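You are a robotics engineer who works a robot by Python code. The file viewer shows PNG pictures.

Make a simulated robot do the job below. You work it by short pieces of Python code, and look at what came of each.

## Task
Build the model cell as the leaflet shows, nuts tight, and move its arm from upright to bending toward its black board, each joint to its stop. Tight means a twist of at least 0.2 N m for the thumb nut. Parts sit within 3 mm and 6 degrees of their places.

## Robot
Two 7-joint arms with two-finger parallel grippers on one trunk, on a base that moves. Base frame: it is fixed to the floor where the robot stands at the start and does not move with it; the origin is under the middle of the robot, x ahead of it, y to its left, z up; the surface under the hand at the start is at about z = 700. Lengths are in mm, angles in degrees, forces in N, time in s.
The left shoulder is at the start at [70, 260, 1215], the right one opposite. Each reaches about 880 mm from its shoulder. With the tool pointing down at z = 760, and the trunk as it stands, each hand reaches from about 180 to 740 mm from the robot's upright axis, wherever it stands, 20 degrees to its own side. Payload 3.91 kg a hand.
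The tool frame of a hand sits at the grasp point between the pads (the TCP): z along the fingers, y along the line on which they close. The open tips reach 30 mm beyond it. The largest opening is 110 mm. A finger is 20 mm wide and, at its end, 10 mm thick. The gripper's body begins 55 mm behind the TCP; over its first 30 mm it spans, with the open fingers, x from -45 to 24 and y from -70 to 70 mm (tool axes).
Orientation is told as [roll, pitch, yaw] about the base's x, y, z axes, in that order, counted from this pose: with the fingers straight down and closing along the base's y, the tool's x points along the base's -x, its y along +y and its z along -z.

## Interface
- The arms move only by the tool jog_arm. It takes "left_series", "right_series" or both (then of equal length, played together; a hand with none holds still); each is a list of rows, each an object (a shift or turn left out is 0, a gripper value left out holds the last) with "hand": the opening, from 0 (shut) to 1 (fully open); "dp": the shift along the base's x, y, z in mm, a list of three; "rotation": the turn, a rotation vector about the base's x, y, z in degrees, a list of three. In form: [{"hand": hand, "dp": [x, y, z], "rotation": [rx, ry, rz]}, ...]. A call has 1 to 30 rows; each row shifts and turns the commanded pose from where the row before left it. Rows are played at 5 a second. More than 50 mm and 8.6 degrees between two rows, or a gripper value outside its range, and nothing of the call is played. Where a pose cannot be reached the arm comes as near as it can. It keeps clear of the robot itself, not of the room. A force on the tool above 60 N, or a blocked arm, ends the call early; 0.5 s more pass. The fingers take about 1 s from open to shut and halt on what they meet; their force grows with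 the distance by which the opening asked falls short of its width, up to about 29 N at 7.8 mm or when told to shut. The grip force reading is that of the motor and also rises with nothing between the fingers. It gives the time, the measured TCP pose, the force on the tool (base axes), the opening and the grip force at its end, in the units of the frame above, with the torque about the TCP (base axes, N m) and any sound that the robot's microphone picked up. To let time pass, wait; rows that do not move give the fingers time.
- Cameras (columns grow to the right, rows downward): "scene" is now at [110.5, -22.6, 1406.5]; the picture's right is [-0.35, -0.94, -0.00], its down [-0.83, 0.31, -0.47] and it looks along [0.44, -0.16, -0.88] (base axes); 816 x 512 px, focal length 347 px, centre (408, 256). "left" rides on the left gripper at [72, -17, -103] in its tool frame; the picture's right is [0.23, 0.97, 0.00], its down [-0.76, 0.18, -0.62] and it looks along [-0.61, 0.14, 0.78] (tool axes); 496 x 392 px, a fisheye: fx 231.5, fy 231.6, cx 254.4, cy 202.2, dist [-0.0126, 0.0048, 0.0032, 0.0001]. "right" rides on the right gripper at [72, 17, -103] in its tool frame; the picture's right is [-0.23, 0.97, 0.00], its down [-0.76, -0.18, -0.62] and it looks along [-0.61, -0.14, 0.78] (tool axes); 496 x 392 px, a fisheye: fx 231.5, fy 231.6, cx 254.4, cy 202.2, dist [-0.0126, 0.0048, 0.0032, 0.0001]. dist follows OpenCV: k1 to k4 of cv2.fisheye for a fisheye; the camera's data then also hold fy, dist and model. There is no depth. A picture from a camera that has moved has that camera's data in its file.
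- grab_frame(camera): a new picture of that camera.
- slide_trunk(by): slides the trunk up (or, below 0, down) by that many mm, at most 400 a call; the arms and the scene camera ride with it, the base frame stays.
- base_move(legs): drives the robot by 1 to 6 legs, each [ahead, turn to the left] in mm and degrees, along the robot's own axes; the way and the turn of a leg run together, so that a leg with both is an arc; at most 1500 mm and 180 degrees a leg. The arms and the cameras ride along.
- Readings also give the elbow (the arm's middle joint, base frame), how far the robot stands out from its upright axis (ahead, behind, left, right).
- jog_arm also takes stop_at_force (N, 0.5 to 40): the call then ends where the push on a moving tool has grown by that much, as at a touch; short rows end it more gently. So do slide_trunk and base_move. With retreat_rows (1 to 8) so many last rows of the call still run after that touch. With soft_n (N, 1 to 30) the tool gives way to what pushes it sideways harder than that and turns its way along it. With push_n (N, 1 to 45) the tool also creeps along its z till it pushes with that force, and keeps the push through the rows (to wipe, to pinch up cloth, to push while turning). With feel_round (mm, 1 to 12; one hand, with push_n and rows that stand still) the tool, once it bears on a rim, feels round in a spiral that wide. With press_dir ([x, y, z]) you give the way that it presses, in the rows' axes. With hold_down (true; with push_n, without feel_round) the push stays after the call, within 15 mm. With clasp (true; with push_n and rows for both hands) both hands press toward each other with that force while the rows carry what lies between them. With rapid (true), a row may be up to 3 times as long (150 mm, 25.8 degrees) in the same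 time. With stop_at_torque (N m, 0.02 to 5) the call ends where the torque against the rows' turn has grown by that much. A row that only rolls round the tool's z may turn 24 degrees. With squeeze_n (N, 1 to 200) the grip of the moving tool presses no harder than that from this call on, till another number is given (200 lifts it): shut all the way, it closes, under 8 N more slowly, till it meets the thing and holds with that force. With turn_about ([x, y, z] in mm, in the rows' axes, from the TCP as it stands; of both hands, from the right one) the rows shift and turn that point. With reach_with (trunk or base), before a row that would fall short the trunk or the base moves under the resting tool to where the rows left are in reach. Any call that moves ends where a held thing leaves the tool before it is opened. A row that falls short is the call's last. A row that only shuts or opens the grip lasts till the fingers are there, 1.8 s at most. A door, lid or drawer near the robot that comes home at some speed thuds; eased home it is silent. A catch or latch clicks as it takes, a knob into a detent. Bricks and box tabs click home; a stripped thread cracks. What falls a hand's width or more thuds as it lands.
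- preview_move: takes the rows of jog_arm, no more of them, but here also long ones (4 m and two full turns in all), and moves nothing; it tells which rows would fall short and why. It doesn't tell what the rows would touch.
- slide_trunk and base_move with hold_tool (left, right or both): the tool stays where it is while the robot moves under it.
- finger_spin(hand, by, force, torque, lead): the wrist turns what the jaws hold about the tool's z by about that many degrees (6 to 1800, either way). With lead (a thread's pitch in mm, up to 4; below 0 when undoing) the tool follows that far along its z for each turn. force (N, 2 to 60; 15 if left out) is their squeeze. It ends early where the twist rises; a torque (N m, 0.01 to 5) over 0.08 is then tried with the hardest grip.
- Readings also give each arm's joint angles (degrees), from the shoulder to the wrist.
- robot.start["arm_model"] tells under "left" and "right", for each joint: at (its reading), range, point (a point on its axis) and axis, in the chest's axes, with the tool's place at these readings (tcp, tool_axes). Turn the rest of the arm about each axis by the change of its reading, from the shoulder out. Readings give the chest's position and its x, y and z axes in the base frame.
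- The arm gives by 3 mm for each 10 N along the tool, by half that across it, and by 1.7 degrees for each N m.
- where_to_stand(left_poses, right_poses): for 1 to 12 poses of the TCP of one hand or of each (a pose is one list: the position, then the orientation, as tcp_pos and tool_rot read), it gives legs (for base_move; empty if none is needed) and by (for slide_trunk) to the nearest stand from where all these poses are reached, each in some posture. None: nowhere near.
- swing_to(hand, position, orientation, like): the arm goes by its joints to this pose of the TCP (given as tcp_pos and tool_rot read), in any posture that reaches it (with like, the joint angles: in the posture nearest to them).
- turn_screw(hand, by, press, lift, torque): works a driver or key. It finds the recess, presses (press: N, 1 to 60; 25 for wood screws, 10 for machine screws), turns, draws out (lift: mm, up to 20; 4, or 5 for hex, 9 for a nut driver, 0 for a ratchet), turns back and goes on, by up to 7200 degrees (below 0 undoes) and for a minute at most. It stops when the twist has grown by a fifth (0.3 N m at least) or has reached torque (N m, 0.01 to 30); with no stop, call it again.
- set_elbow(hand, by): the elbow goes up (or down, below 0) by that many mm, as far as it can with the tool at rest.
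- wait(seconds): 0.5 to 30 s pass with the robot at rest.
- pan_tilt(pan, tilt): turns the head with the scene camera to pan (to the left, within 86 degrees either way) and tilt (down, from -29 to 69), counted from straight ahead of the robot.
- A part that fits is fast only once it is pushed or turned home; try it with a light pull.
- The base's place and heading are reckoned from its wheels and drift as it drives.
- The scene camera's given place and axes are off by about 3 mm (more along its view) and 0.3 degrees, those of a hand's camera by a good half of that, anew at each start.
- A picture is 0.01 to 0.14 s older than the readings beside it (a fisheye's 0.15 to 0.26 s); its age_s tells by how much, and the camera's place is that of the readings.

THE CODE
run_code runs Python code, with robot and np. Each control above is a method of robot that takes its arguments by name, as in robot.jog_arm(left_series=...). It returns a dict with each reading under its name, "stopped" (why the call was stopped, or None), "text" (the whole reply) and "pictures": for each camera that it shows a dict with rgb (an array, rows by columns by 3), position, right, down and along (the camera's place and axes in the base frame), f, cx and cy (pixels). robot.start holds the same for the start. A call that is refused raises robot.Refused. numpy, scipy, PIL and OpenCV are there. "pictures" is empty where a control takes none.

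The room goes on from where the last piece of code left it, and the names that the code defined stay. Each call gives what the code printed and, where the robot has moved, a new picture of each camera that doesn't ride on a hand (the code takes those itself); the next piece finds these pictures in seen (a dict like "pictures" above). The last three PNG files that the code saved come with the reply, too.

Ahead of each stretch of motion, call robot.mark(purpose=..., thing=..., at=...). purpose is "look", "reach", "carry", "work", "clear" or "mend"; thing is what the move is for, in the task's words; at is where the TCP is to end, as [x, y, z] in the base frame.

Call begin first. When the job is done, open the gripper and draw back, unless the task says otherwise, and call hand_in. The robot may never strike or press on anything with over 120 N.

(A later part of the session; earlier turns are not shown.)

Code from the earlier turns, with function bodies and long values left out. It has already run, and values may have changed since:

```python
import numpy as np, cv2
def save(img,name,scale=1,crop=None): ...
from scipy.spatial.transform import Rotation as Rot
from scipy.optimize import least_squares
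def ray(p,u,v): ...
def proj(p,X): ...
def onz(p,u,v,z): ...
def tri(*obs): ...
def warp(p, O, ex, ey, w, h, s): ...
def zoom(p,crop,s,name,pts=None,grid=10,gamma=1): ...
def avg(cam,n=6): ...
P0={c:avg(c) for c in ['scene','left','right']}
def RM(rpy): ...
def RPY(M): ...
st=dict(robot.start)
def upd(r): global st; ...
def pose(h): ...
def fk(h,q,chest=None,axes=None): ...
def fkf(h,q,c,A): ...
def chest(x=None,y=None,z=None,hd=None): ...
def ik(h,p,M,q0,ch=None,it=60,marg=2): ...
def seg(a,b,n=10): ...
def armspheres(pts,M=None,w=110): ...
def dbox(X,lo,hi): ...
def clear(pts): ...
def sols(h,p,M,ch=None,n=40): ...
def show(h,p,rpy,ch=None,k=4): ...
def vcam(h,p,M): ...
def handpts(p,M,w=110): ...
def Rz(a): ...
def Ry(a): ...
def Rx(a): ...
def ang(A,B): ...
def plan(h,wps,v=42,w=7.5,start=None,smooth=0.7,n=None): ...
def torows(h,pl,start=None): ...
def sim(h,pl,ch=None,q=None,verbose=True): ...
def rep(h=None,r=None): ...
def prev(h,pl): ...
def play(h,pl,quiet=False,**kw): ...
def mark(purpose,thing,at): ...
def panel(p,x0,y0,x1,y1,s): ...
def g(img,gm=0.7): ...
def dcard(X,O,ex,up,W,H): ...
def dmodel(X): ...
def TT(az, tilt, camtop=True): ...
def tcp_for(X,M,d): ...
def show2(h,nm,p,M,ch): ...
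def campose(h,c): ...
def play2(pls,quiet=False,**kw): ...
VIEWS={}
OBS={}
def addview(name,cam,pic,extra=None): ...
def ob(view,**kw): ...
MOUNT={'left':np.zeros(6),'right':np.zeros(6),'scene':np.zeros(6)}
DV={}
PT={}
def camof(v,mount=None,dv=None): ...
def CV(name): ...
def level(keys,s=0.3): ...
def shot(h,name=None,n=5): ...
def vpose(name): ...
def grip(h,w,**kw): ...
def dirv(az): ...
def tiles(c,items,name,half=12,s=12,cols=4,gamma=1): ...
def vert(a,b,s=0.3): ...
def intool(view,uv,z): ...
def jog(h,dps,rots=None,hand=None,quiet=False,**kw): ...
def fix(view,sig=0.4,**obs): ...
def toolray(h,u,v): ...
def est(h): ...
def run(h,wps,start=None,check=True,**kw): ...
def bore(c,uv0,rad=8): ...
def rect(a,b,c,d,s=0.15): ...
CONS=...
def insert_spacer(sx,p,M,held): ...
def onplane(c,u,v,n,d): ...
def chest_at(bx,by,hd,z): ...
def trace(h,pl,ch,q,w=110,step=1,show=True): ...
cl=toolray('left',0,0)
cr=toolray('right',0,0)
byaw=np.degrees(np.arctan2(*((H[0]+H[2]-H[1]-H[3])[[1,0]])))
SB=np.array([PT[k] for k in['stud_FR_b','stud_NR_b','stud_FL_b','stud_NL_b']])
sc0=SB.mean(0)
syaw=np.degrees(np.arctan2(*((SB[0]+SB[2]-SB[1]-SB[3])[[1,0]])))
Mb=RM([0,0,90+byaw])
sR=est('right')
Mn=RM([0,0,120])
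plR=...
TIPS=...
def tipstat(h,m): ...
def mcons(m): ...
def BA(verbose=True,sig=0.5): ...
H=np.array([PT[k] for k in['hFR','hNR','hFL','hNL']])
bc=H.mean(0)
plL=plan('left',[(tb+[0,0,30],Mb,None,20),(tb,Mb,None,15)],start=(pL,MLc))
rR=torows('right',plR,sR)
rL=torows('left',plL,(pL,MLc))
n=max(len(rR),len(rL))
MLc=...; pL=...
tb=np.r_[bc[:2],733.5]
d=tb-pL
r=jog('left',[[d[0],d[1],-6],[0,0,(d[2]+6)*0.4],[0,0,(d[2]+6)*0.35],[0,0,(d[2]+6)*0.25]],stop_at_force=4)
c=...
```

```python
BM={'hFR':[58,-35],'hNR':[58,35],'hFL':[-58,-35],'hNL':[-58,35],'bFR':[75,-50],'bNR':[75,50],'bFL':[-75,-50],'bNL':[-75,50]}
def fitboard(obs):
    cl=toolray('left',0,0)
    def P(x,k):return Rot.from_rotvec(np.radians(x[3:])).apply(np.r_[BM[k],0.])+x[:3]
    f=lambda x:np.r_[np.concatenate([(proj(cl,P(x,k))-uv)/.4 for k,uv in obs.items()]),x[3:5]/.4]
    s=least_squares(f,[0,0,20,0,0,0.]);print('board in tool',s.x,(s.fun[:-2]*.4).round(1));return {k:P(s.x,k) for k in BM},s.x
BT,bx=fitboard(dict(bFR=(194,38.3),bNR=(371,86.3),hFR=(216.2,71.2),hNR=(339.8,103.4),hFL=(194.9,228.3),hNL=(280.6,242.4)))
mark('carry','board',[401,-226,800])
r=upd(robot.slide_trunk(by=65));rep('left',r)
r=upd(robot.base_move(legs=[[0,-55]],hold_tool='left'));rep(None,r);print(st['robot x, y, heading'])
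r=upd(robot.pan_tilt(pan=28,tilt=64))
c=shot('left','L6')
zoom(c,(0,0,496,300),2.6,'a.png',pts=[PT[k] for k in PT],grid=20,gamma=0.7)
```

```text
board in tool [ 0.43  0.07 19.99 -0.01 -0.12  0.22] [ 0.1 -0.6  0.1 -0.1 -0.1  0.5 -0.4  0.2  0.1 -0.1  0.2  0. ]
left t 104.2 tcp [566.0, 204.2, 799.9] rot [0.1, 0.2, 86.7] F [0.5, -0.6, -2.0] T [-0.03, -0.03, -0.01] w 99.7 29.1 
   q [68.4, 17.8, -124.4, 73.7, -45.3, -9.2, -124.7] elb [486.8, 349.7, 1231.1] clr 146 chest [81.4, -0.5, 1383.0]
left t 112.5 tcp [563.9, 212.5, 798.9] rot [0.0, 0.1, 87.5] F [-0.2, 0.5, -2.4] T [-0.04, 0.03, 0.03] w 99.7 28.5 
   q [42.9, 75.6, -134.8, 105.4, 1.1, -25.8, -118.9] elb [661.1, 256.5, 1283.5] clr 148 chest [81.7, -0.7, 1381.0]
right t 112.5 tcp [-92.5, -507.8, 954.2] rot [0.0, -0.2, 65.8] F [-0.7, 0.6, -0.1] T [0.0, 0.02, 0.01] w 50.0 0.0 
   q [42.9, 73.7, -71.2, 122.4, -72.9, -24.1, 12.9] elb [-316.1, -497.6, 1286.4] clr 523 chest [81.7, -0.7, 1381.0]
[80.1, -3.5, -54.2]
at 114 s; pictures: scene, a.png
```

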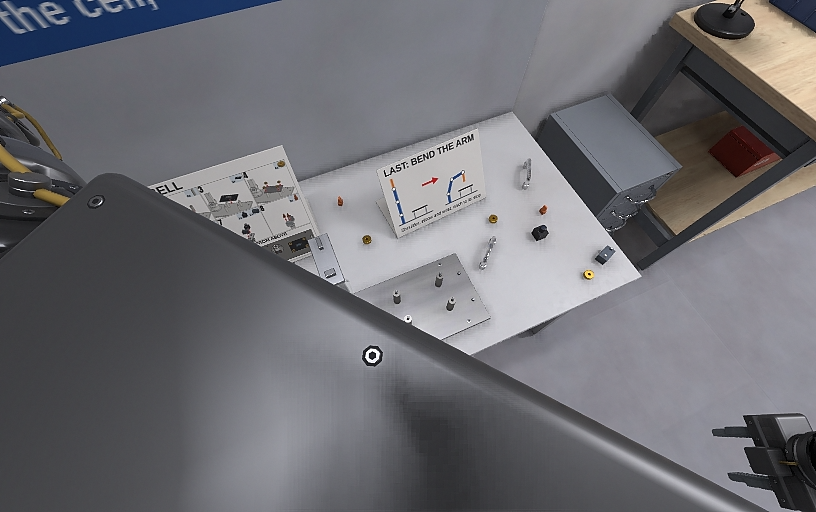

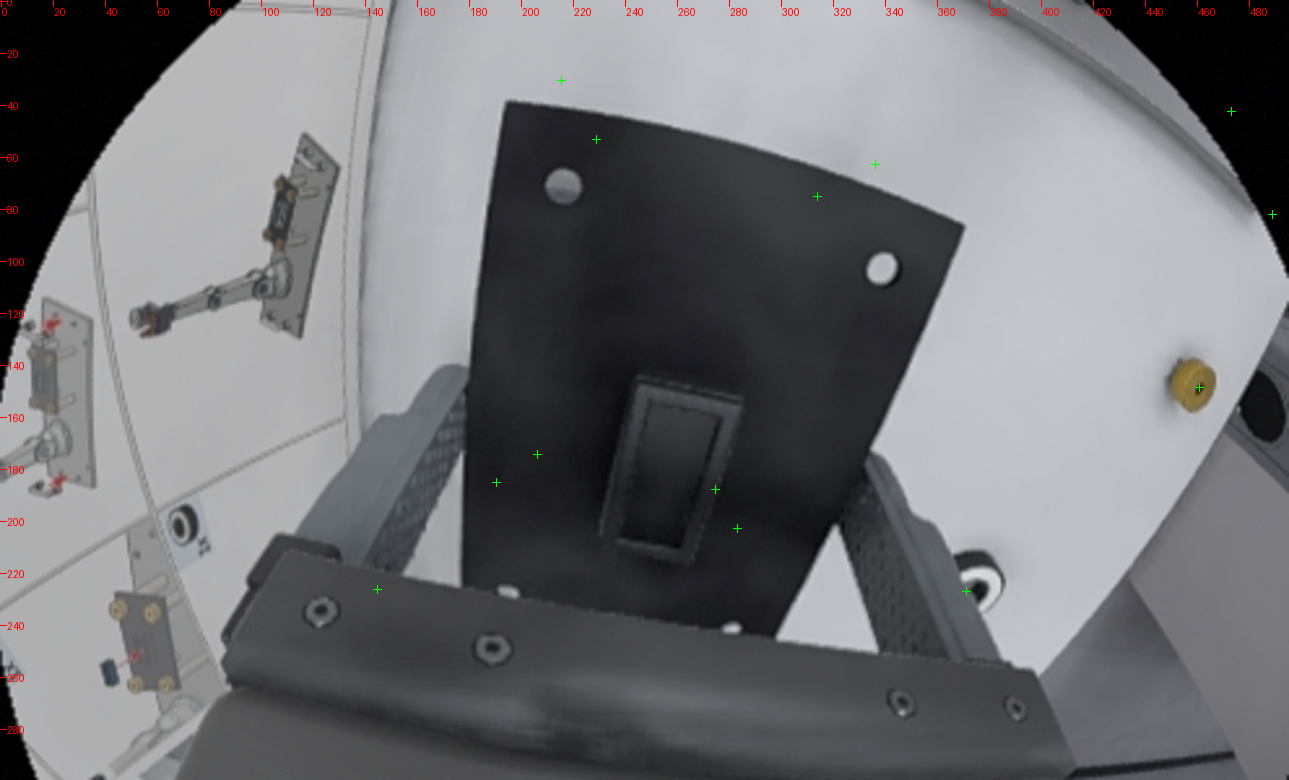

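```python
sc=avg('scene');addview('S20','scene',sc)
tiles(CV('S20'),[(k,PT[k]) for k in['plateFR','plateNR','nut2','nut3','nut4','lens','pinRN','pinRF']],'c.png',half=8,s=16)
s=est('left')
Mb=RM([0,0,90+syaw+bx[5]])
t1=np.r_[sc0[:2]+[1.4,25],826]
wps=[([585,150,840],Mb,None,30),([600,20,858],Mb,None,35),([595,-120,858],Mb,None,35),([500,-200,848],Mb,None,30),(t1,Mb,None,22)]
pl=plan('left',wps,start=s);o=trace('left',pl,chest(),np.array(st['left_joint angles']),100,2)
print(robot.preview_move(left_series=torows('left',pl,s))['text'])
```

```text
[567. 205. 805.] [  45.   76. -134.  107.   -1.  -26. -118.] e0 clr 148 79 [ 664.  257. 1286.]
   [580. 162. 831.] [  53.   78. -131.  112.  -13.  -28. -114.] e0 clr 145 76 [ 669.  254. 1303.]
   [591.  99. 847.] [  60.   74. -128.  114.  -27.  -30. -105.] e0 clr 120 70 [ 682.  224. 1300.]
   [598.  30. 856.] [  65.   67. -124.  113.  -37.  -29.  -94.] e0 clr 77 65 [ 695.  171. 1291.]
   [598. -40. 858.] [  68.   57. -122.  109.  -44.  -26.  -85.] e0 clr 58 59 [ 700.  108. 1281.]
   [ 592. -107.  858.] [  70.   48. -120.  104.  -49.  -23.  -78.] e0 clr 57 56 [ 694.   46. 1273.]
   [ 557. -152.  854.] [  70.   40. -118.  102.  -52.  -23.  -71.] e0 clr 53 32 [ 679.   -4. 1260.]
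   [ 512. -188.  849.] [  68.   32. -117.  100.  -55.  -24.  -64.] e0 clr 67 60 [ 656.  -52. 1244.]
   [ 468. -200.  841.] [  66.   26. -116.  100.  -57.  -27.  -58.] e0 clr 72 72 [ 634.  -80. 1227.]
   [ 425. -201.  831.] [  64.   21. -116.  101.  -58.  -30.  -52.] e0 clr 65 76 [ 610. -100. 1209.]
   [ 402. -201.  826.] [  63.   18. -116.  101.  -59.  -32.  -49.] e0 clr 62 76 [ 596. -110. 1199.]
   [ 402. -201.  826.] [  63.   18. -116.  101.  -59.  -32.  -49.] e0 clr 62 76 [ 596. -110. 1199.]
every row is in reach
at 114 s; pictures: scene, c.png
```

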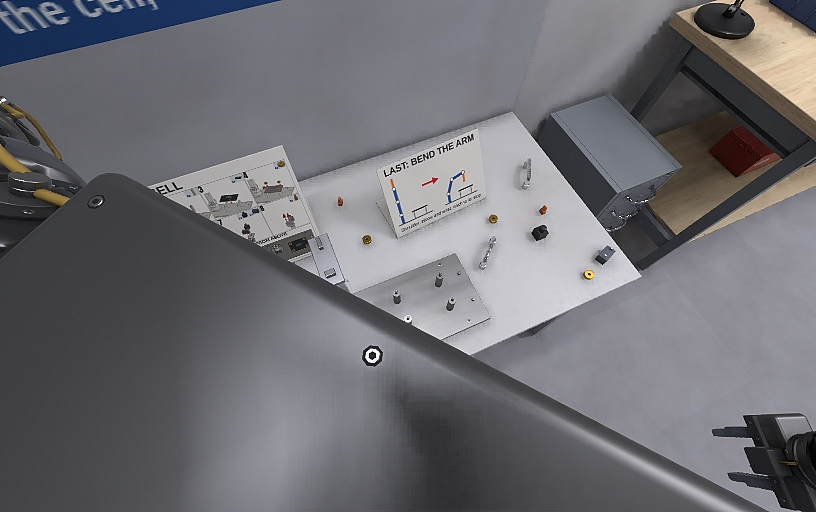

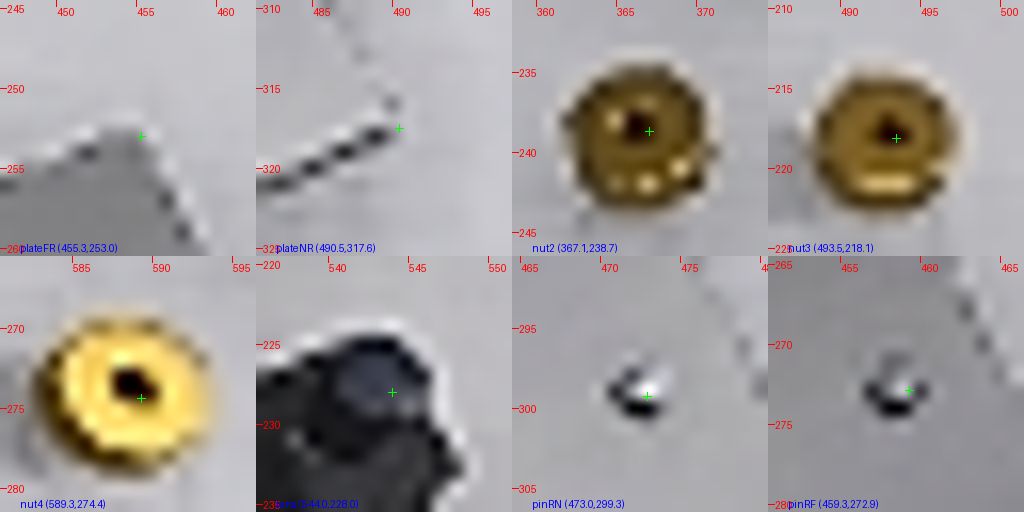

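```python
r=run('left',wps,start=s,check=False)
c=shot('left','L7');p,M=vpose('L7');print(t1,p)
zoom(c,(0,0,496,300),2.6,'a.png',pts=[PT[k] for k in PT if k[:2] in('st','pl','pi')],grid=20,gamma=0.7)
tiles(c,[(k,PT[k]) for k in['stud_FR_t','stud_NR_t','plateFL','plateNL','nut2']]+[(k,p+M@BT[k]) for k in['hFR','hNR','bFR']],'b.png',gamma=0.7)
```

```text
left t 118.7 tcp [402.4, -199.5, 825.8] rot [0.1, 0.0, 86.9] F [0.2, -1.2, -1.7] T [0.01, 0.0, -0.01] w 99.7 29.1 
   q [58.2, 20.1, -109.1, 99.6, -64.1, -34.3, -52.4] elb [593.4, -89.8, 1180.7] clr 49 chest [80.8, -1.4, 1382.5]
   left joints allow a turn about the tool's z of : [130.0, -230.0]
[ 402.23 -200.87  826.  ] [ 402.91 -200.51  826.55]
at 119 s; pictures: scene, a.png, b.png
```

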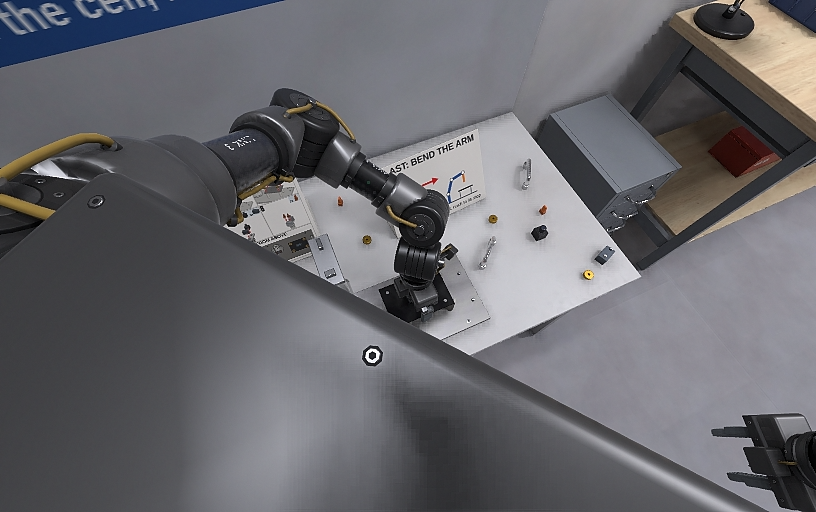

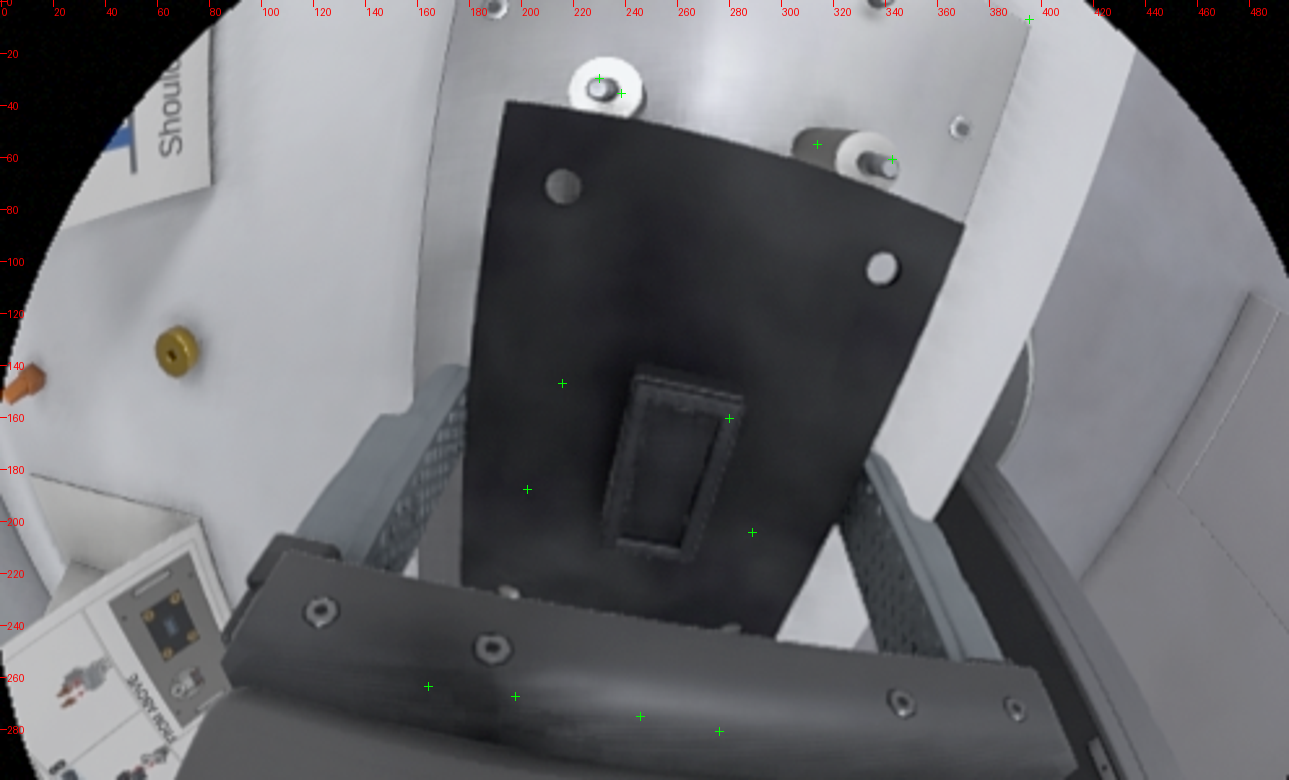

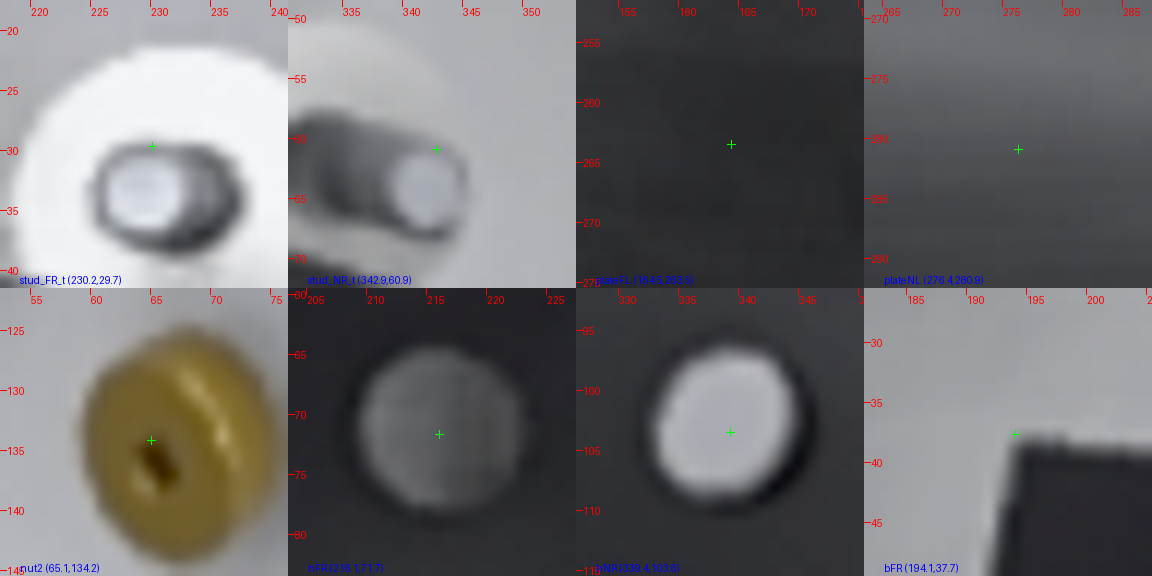

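```python
VIEWS['L7']['sig']=[3]*3+[.15]*2+[.4]
p,M=fix('L7',sig=0.25,stud_FR_t=(229.4,33.5),stud_NR_t=(342.0,64.4),nut2=(65.5,136.2))
c=CV('L7');A=onz(c,229.4,33.5,786.8);B=onz(c,342,64.4,786.8)
hz=(p+M@BT['hFR'])[2];hA=onz(c,216.2,71.2,hz);hB=onz(c,339.8,103.4,hz)
ya=np.degrees(np.arctan2(*(A-B)[[1,0]]));yh=np.degrees(np.arctan2(*(hA-hB)[[1,0]]))
print(A,B,np.linalg.norm(A-B),ya,'|',hA,hB,np.linalg.norm(hA-hB),yh,RPY(M),p)
dyaw=(ya-yh)*0.7+0.3*(syaw-np.degrees(np.arctan2(*(M@(BT['hFR']-BT['hNR']))[[1,0]])))
mid=(hA+hB)/2;midn=p+Rz(dyaw)@(mid-p)
d=(A+B)/2-midn;d[2]=794.5-hz;print(d,dyaw)
jog('left',[d*0.45,d*0.4,d*0.15],[[0,0,dyaw],[0,0,0],[0,0,0]])
c=shot('left','L8',10);p,M=vpose('L8')
tiles(c,[('hFR',(216,71)),('hNR',(340,103)),('hFL',(195,228)),('hNL',(281,242))],'b.png',gamma=0.7,s=14)
```

```text
fix L7 [ 0.05 -2.43 -0.22 -0.01 -0.   -0.07] res [ 0.  0.  0. -0. -0. -0.]
[ 432.77 -285.8   786.8 ] [ 362.51 -282.05  786.8 ] 70.35879301424664 -3.056310366870994 | [ 434.48 -263.54  806.19] [ 364.47 -259.41  806.19] 70.13087491717033 -3.379696950448464 [-0.11 -0.09 86.91] [ 402.96 -202.94  826.33]
[ -2.11 -22.44 -11.69] 0.26817063368602884
left t 119.7 tcp [398.9, -223.1, 812.4] rot [0.1, 0.0, 86.8] F [0.6, 0.4, -0.9] T [-0.03, -0.01, 0.02] w 99.7 29.0 
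   q [57.6, 17.3, -108.7, 93.4, -62.4, -32.4, -55.8] elb [584.1, -101.1, 1173.0] clr 53 chest [81.0, -1.3, 1382.5]
   left joints allow a turn about the tool's z of : [130.0, -240.0]
at 120 s; pictures: scene, b.png
```

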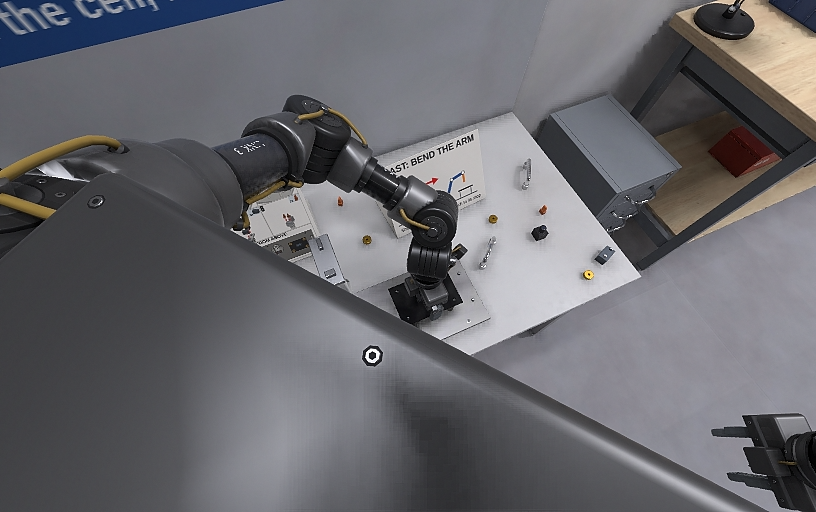

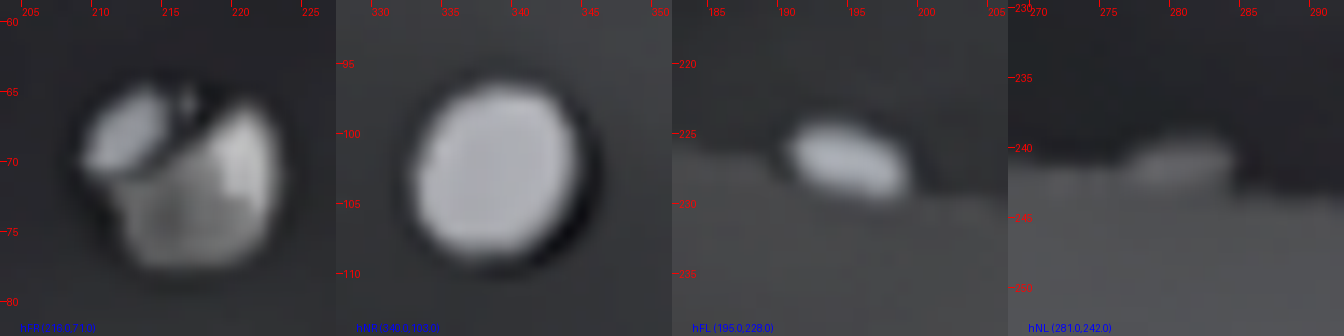

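```python
DV['L8']=DV['L7'];c=CV('L8')
PT['scrNR']=onz(CV('L7'),369,48.5,711.5)
zoom(c,(0,0,496,300),2.6,'a.png',pts=[PT[k] for k in PT if k[:2] in('st','pl','pi','nu','sc')],grid=20,gamma=0.7)
tiles(c,[('nut2',PT['nut2']),('scrNR',PT['scrNR']),('FRt',PT['stud_FR_t']),('pinRF',PT['pinRF']),('pinRN',PT['pinRN']),('plateNR',PT['plateNR'])],'b.png',gamma=0.7)
tiles(CV('L7'),[('scrNR',PT['scrNR']),('plateNR',PT['plateNR'])],'c.png',gamma=0.7)
```

```text
at 120 s; pictures: a.png, b.png, c.png
```

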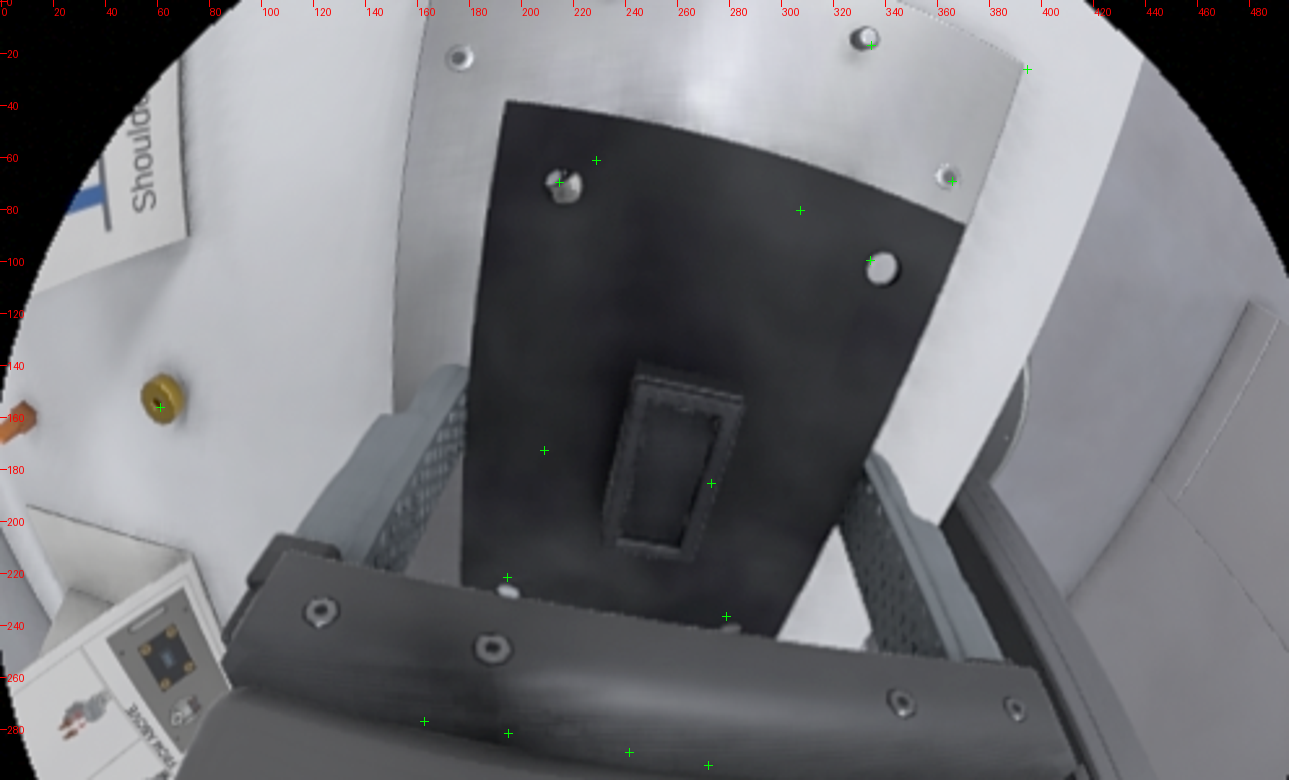

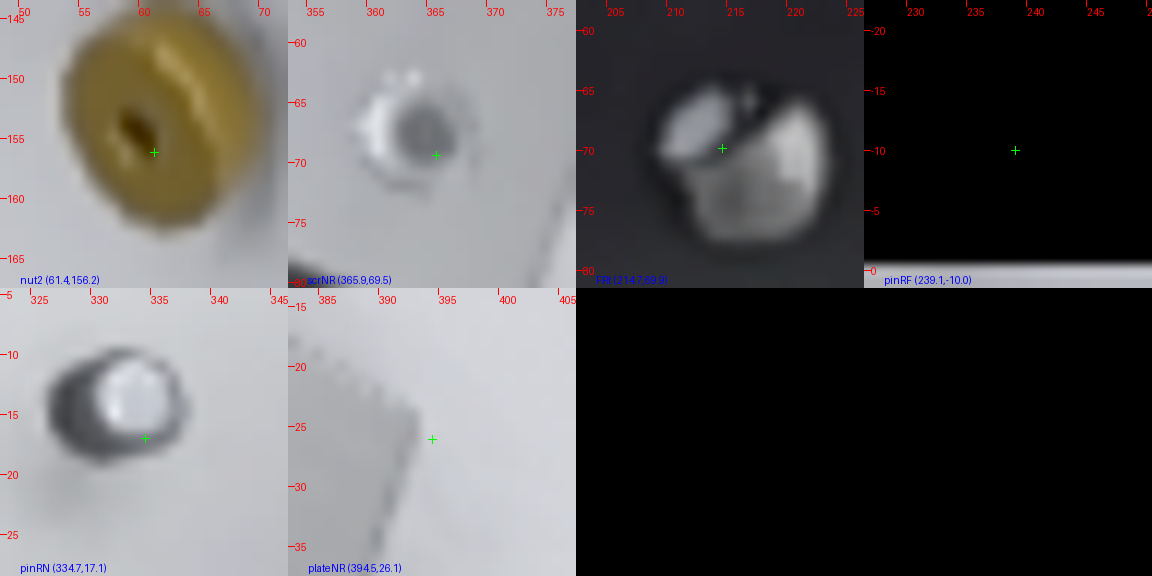

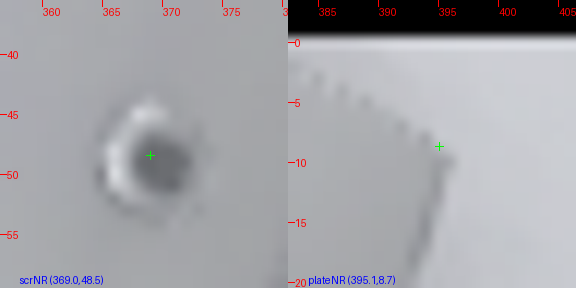

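```python
c7=CV('L7');PT['scrNR']=onz(c7,369.9,49.2,710.5);PT['cNR']=onz(c7,396.3,9.5,711.5)
VIEWS['L8']['sig']=[4]*3+[.15]*2+[.4]
p,M=fix('L8',sig=0.3,nut2=(59.9,154.5),scrNR=(365,67.8),stud_FR_t=(211.8,67.3),cNR=(393.3,23.8))
def board_err(p,M):
    Hh=np.array([p+M@BT[k] for k in['hFR','hNR','hFL','hNL']]);E=SB[:,:2]-Hh[:,:2]
    y=np.degrees(np.arctan2(*((Hh[0]+Hh[2]-Hh[1]-Hh[3])[[1,0]])));print('err',E.round(2).tolist(),'yaw',y,syaw,'z',Hh[:,2]);return E.mean(0),syaw-y,Hh[:,2].mean()
SB=np.array([PT[k] for k in['stud_FR_b','stud_NR_b','stud_FL_b','stud_NL_b']])
e,dy,hz=board_err(p,M);print(p,RPY(M))
jog('left',[[e[0],e[1],0]],[[0,0,dy*0.7]])
c=shot('left','L9',10);DV['L9']=DV['L8'];c=CV('L9')
tiles(c,[('nut2',PT['nut2']),('scrNR',PT['scrNR']),('FRt',PT['stud_FR_t']),('cNR',PT['cNR']),('pinRN',PT['pinRN']),('NRt',PT['stud_NR_t'])],'b.png',gamma=0.7)
```

```text
fix L8 [-1.92 -1.04  0.82  0.13  0.16 -0.08] res [ 0.3  0.3 -0.3 -0.3 -0.2 -0.4  0.3  0.6]
err [[3.96, -1.54], [3.65, -1.59], [3.79, -1.05], [3.5, -1.06]] yaw -3.325226069878737 -3.1684231621546064 z [793.83 793.87 794.61 794.65]
[ 397.43 -224.02  814.24] [ 0.02 -0.27 86.89]
left t 120.3 tcp [403.0, -224.5, 813.6] rot [0.1, 0.0, 87.4] F [0.3, -0.6, -0.7] T [0.0, 0.01, 0.01] w 99.7 29.5 
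   q [57.8, 17.7, -108.5, 93.0, -62.2, -31.9, -56.1] elb [581.8, -100.8, 1177.6] clr 54 chest [81.2, -1.3, 1382.5]
   left joints allow a turn about the tool's z of : [130.0, -240.0]
at 120 s; pictures: scene, b.png
```

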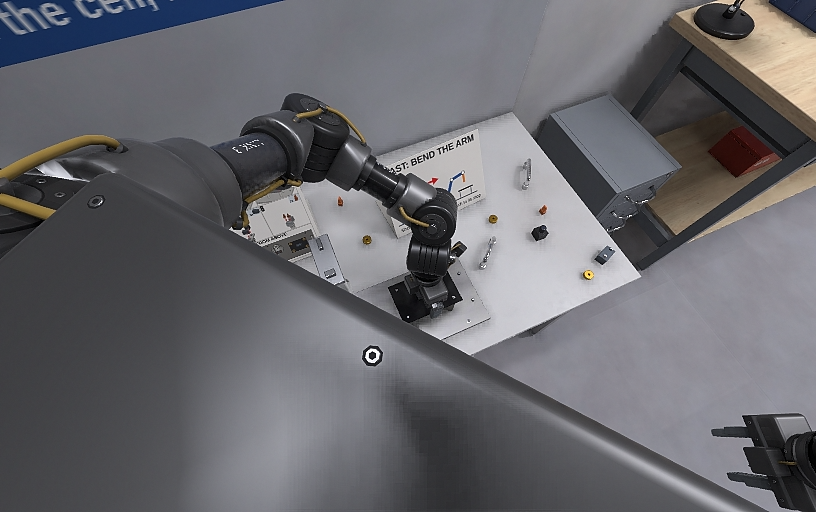

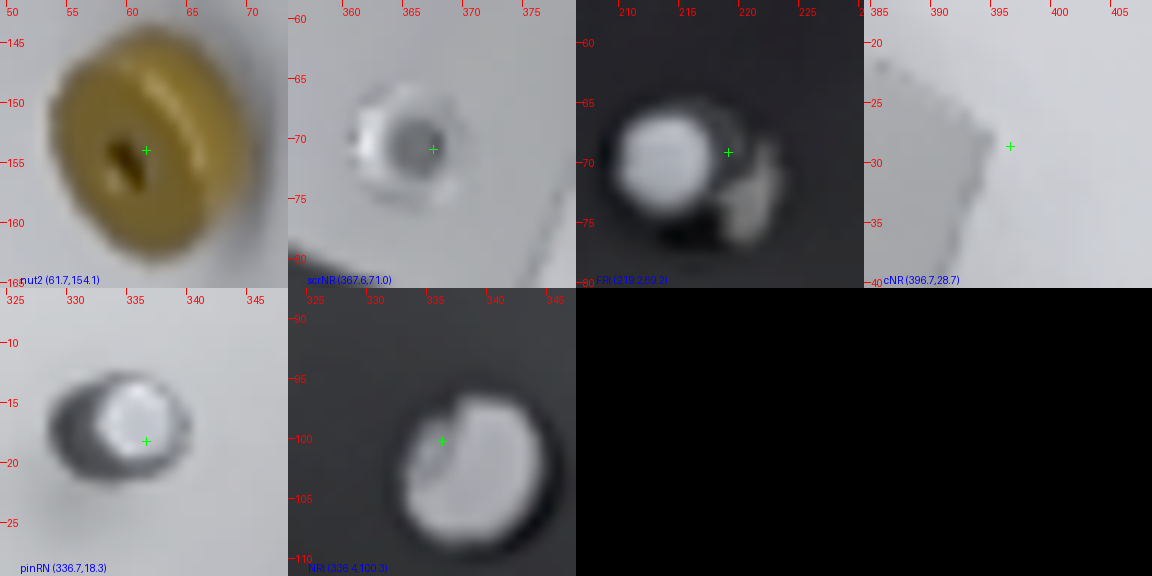

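```python
VIEWS['L9']['sig']=[4]*3+[.15]*2+[.4]
PT['pRN']=onz(CV('L8'),333.8,13.7,719.5)
p,M=fix('L9',sig=0.3,nut2=(60.1,155.2),scrNR=(366.1,70.9),stud_FR_t=(213.9,70.1),cNR=(395.2,27.4),pRN=(335.9,16.5))
e,dy,hz=board_err(p,M);print(p,RPY(M))
jog('left',[[e[0]*0.9,e[1]*0.9,791-hz]],[[0,0,dy*0.6]])
c=shot('left','L10',10);DV['L10']=DV['L9'];c=CV('L10')
tiles(c,[('nut2',PT['nut2']),('scrNR',PT['scrNR']),('FRt',PT['stud_FR_t']),('cNR',PT['cNR']),('pRN',PT['pRN']),('NRt',PT['stud_NR_t'])],'b.png',gamma=0.7)
```

```text
fix L9 [-4.54 -1.48 -0.99  0.07  0.04 -0.23] res [ 0.1  0.1 -0.1 -0.3 -0.1 -0.2  0.1  0.3 -0.   0.1]
err [[2.35, 0.0], [2.07, 0.44], [3.01, 0.44], [2.74, 0.93]] yaw -2.9188947287104092 -3.1684231621546064 z [792.91 792.94 793.58 793.61]
[ 398.61 -225.76  813.25] [ 0.01 -0.22 87.3 ]
left t 120.9 tcp [403.8, -224.5, 811.7] rot [0.0, 0.1, 87.5] F [-0.7, 0.4, 0.3] T [-0.11, 0.0, -0.04] w 99.7 29.0 
   q [57.6, 17.8, -108.6, 92.6, -61.6, -32.0, -56.7] elb [582.4, -99.8, 1178.0] clr 53 chest [81.0, -1.3, 1382.5]
   left joints allow a turn about the tool's z of : [130.0, -240.0]
at 121 s; pictures: scene, b.png
```

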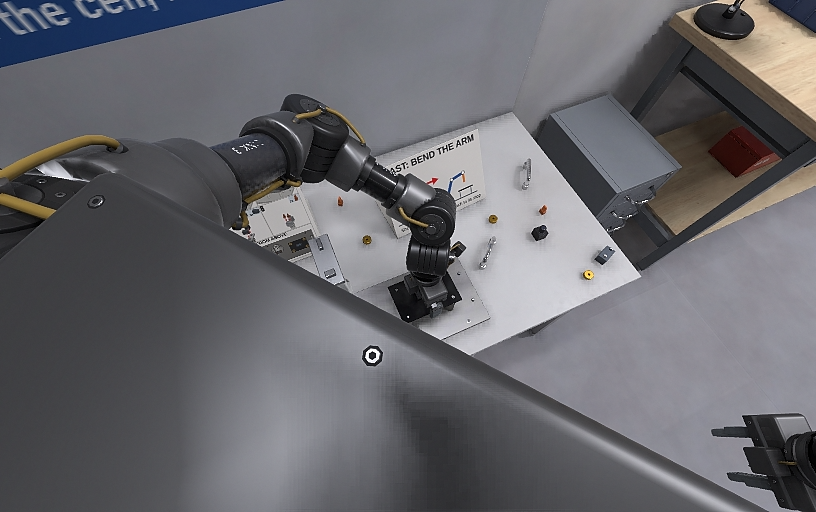

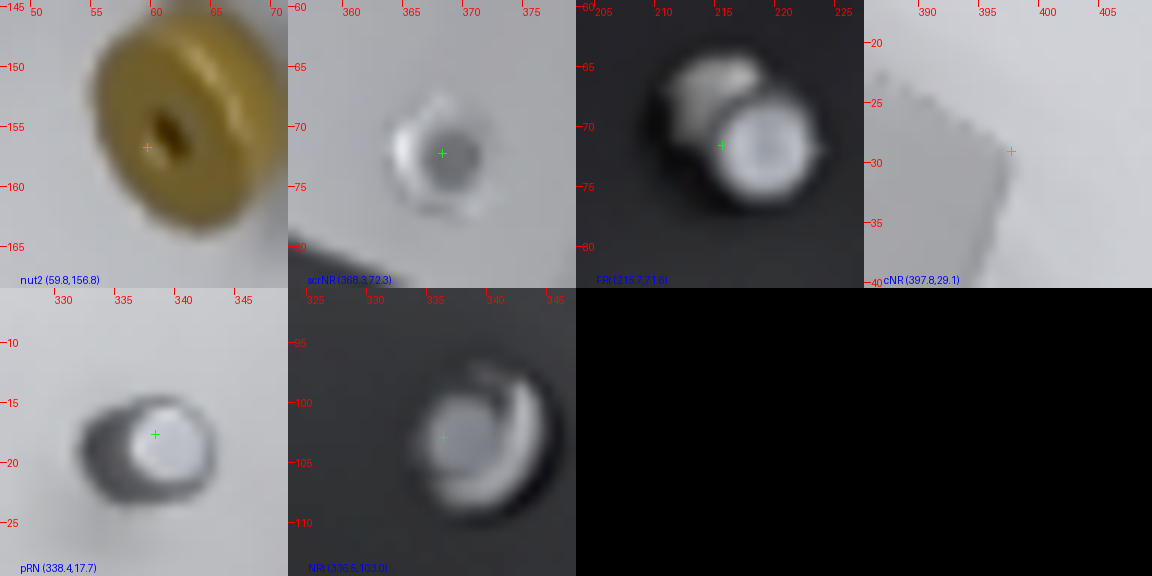

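```python
VIEWS['L10']['sig']=[4]*3+[.15]*2+[.4]
p,M=fix('L10',sig=0.3,nut2=(61.6,156),scrNR=(369,73),stud_FR_t=(219.3,71.9),stud_NR_t=(338.2,102.7),cNR=(397.9,29.3),pRN=(339.7,18.4))
e,dy,hz=board_err(p,M);print(p,RPY(M))
r=jog('left',[[e[0]*0.8,e[1]*0.8,0]]+[[0,0,-1]]*4+[[0,0,-2]]*7,[[0,0,dy*0.6]]+[[0,0,0]]*11,stop_at_force=4)
c=shot('left','L11',10);DV['L11']=DV['L10'];c=CV('L11');print(vpose('L11')[0])
zoom(c,(150,0,420,260),4,'a.png',gamma=0.7)
```

```text
fix L10 [-2.76 -1.46  0.94  0.06  0.03 -0.29] res [ 0.   0.2  0.  -0.5  0.  -0.3 -0.1  0.1  0.3  0.5 -0.1  0.1]
err [[-0.9, 0.52], [-1.18, 0.95], [-0.26, 0.96], [-0.53, 1.44]] yaw -2.92897910517204 -3.1684231621546064 z [792.34 792.35 792.81 792.81]
[ 401.86 -226.24  812.57] [-0.01 -0.11 87.29]
left t 122.1 tcp [405.1, -222.2, 811.3] rot [0.0, 0.1, 87.0] F [-0.1, -0.8, -2.1] T [-0.02, 0.02, 0.01] w 99.7 29.4 
   q [57.7, 17.9, -108.7, 92.9, -61.7, -32.1, -57.0] elb [589.2, -99.7, 1174.3] clr 53 chest [81.2, -1.4, 1382.5]
STOPPED stopped in row 4 (left hand): the force on the tool changed by as much as was asked; the commanded pose now lies on the row's line, as far along as the tool got
   left joints allow a turn about the tool's z of : [130.0, -240.0]
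   stopped in row 4 (left hand) : the force on the tool changed by as much as was asked; the commanded pose now lies on the row's line, as far along as the tool got
[ 402.67 -224.29  812.18]
at 122 s; pictures: scene, a.png
```

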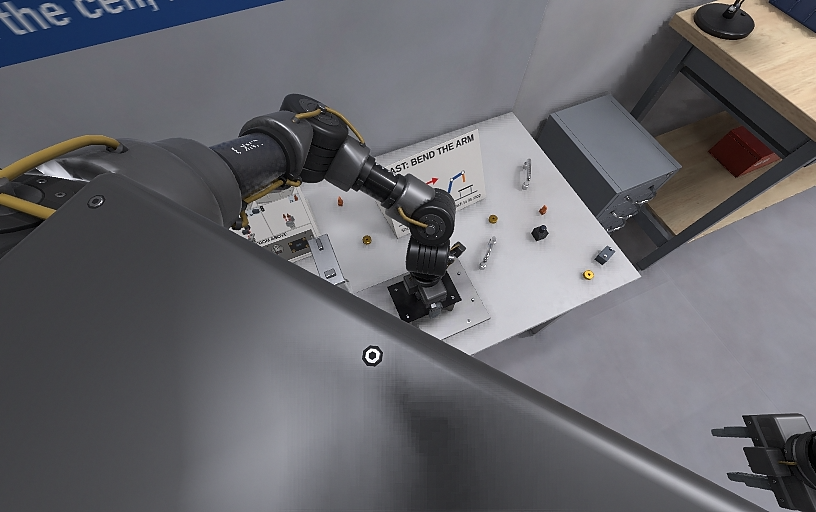

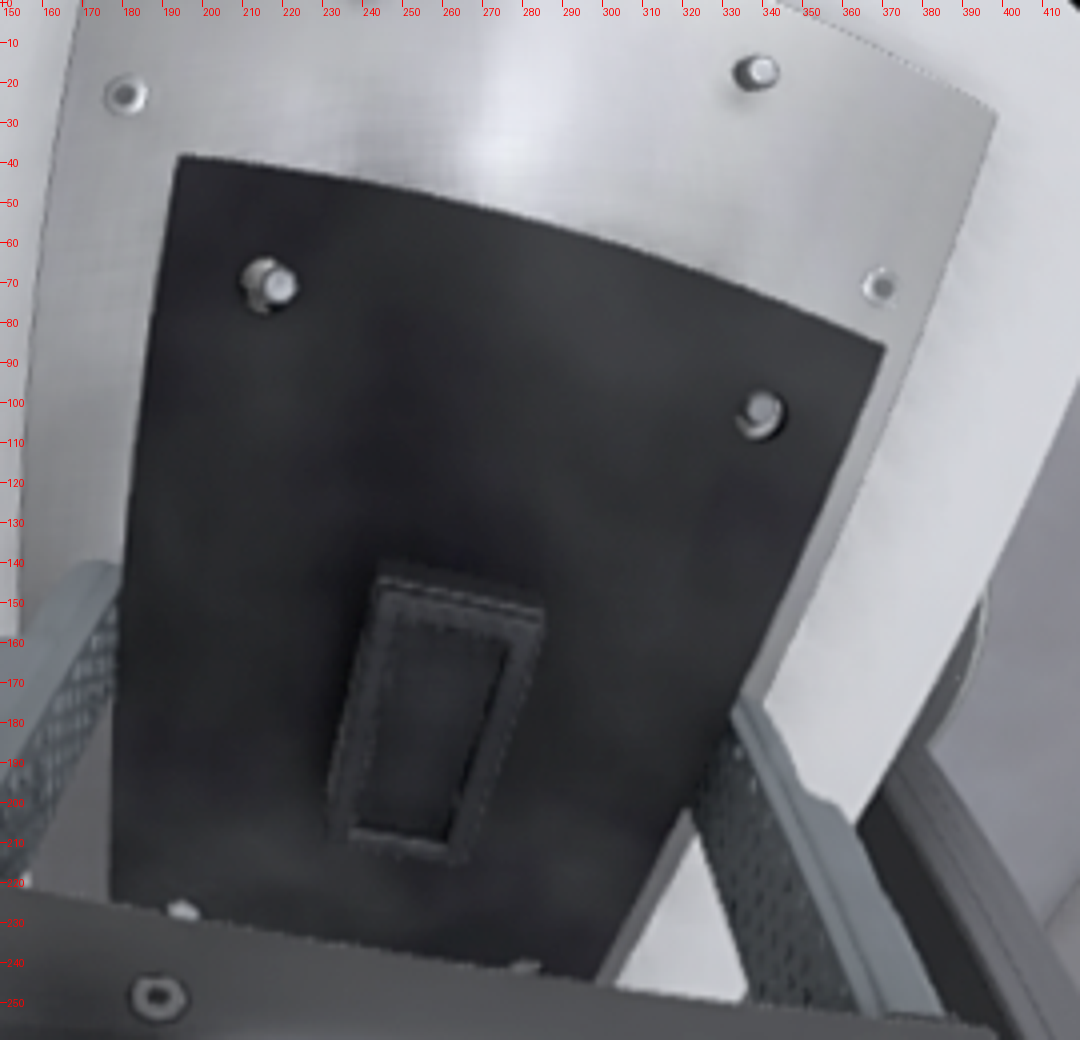

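```python
mark('work','board',[401,-226,795])
r=upd(robot.jog_arm(left_series=[{}]*3,push_n=5,feel_round=2.5,press_dir=[0,0,-1]));rep('left',r)
c=shot('left','L12',10);DV['L12']=DV['L10'];c=CV('L12');print(vpose('L12')[0])
zoom(c,(150,0,420,260),4,'a.png',gamma=0.7)
```

```text
left t 125.9 tcp [403.4, -222.8, 798.8] rot [0.0, 0.0, 87.1] F [-0.1, 0.2, 0.3] T [0.11, 0.0, 0.0] w 99.7 29.0 
   q [56.5, 17.4, -109.2, 90.4, -59.9, -32.0, -59.0] elb [581.0, -99.5, 1167.7] clr 46 chest [80.8, -1.4, 1382.4]
STOPPED stopped in row 3 (left hand): it sank and bears again, or is held from two sides; the commanded pose is now the measured one
   left_mean force : [-0.78, -0.01, 0.97]
   right_mean force : [-0.01, 0.16, -0.05]
   left joints allow a turn about the tool's z of : [130.0, -250.0]
   the left tool went since the first touch : [-0.9, 0.4, -12.0]
   stopped in row 3 (left hand) : it sank and bears again, or is held from two sides; the commanded pose is now the measured one
[ 400.96 -224.43  800.26]
at 126 s; pictures: scene, a.png
```

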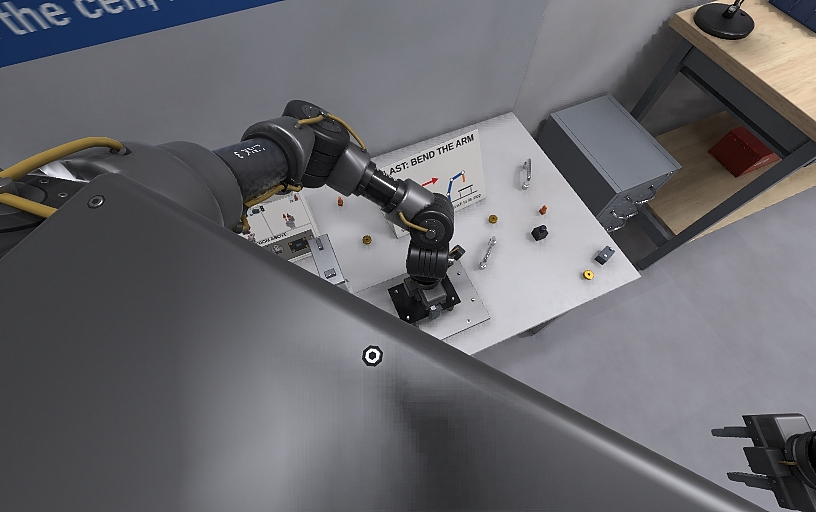

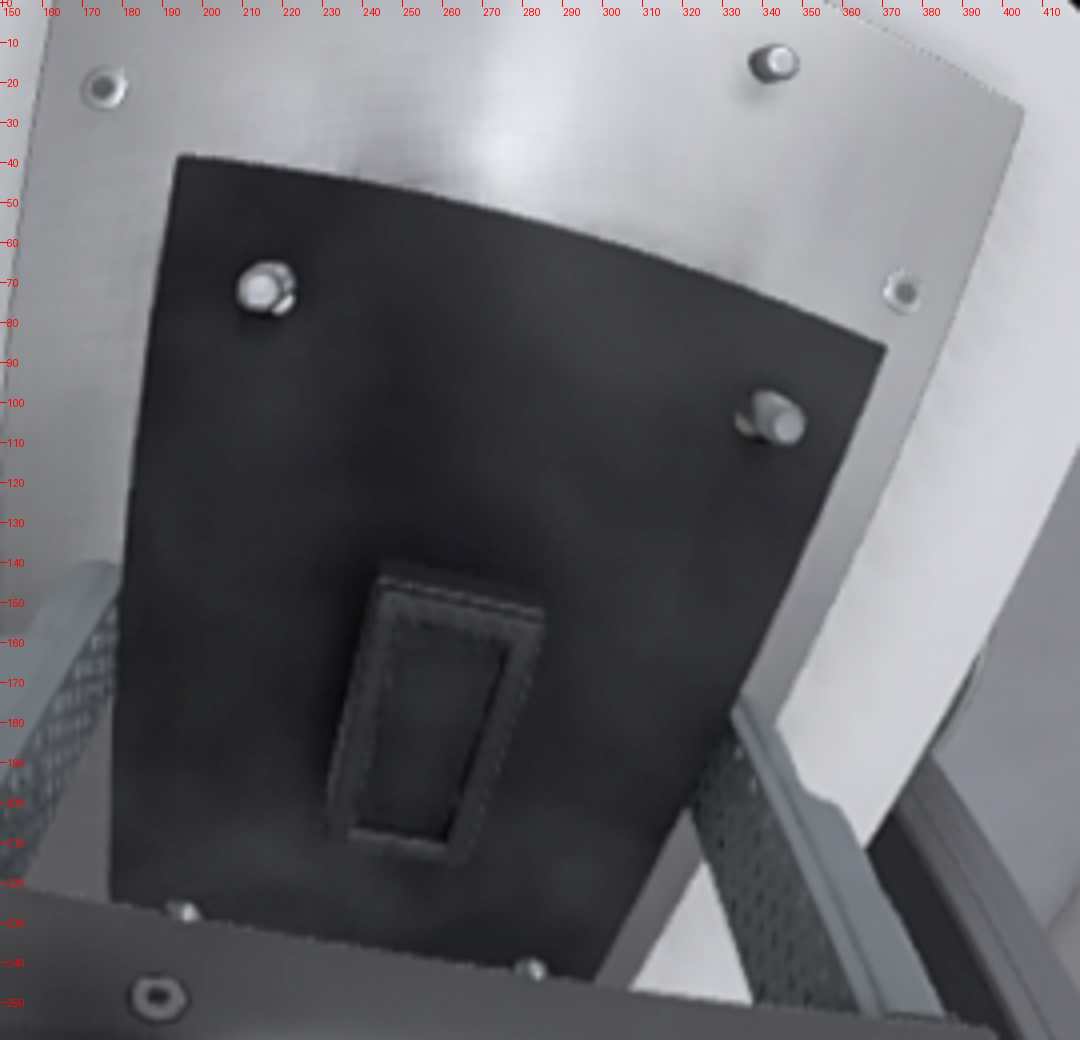

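```python
r=upd(robot.jog_arm(left_series=[{}]*3,push_n=5,feel_round=1.2,press_dir=[0,0,-1]));rep('left',r)
c=shot('left','L13',10);DV['L13']=DV['L10'];c=CV('L13');print(vpose('L13')[0])
zoom(c,(150,0,420,260),4,'a.png',gamma=0.7)
```

```text
left t 142.8 tcp [404.0, -222.6, 794.4] rot [0.1, 1.1, 87.2] F [-1.4, -2.8, -0.4] T [-0.07, -0.02, -0.14] w 99.7 28.4 
   q [55.5, 18.2, -108.7, 90.6, -58.3, -33.3, -60.5] elb [581.4, -93.8, 1166.9] clr 40 chest [80.8, -1.6, 1382.4]
   left_mean force : [-0.6, 0.01, 3.07]
   right_mean force : [-0.03, 0.04, 0.0]
   left joints allow a turn about the tool's z of : [130.0, -250.0]
   the left tool went since the first touch : [-0.1, 0.7, -3.7]
[ 401.59 -224.32  796.06]
at 143 s; pictures: scene, a.png
```

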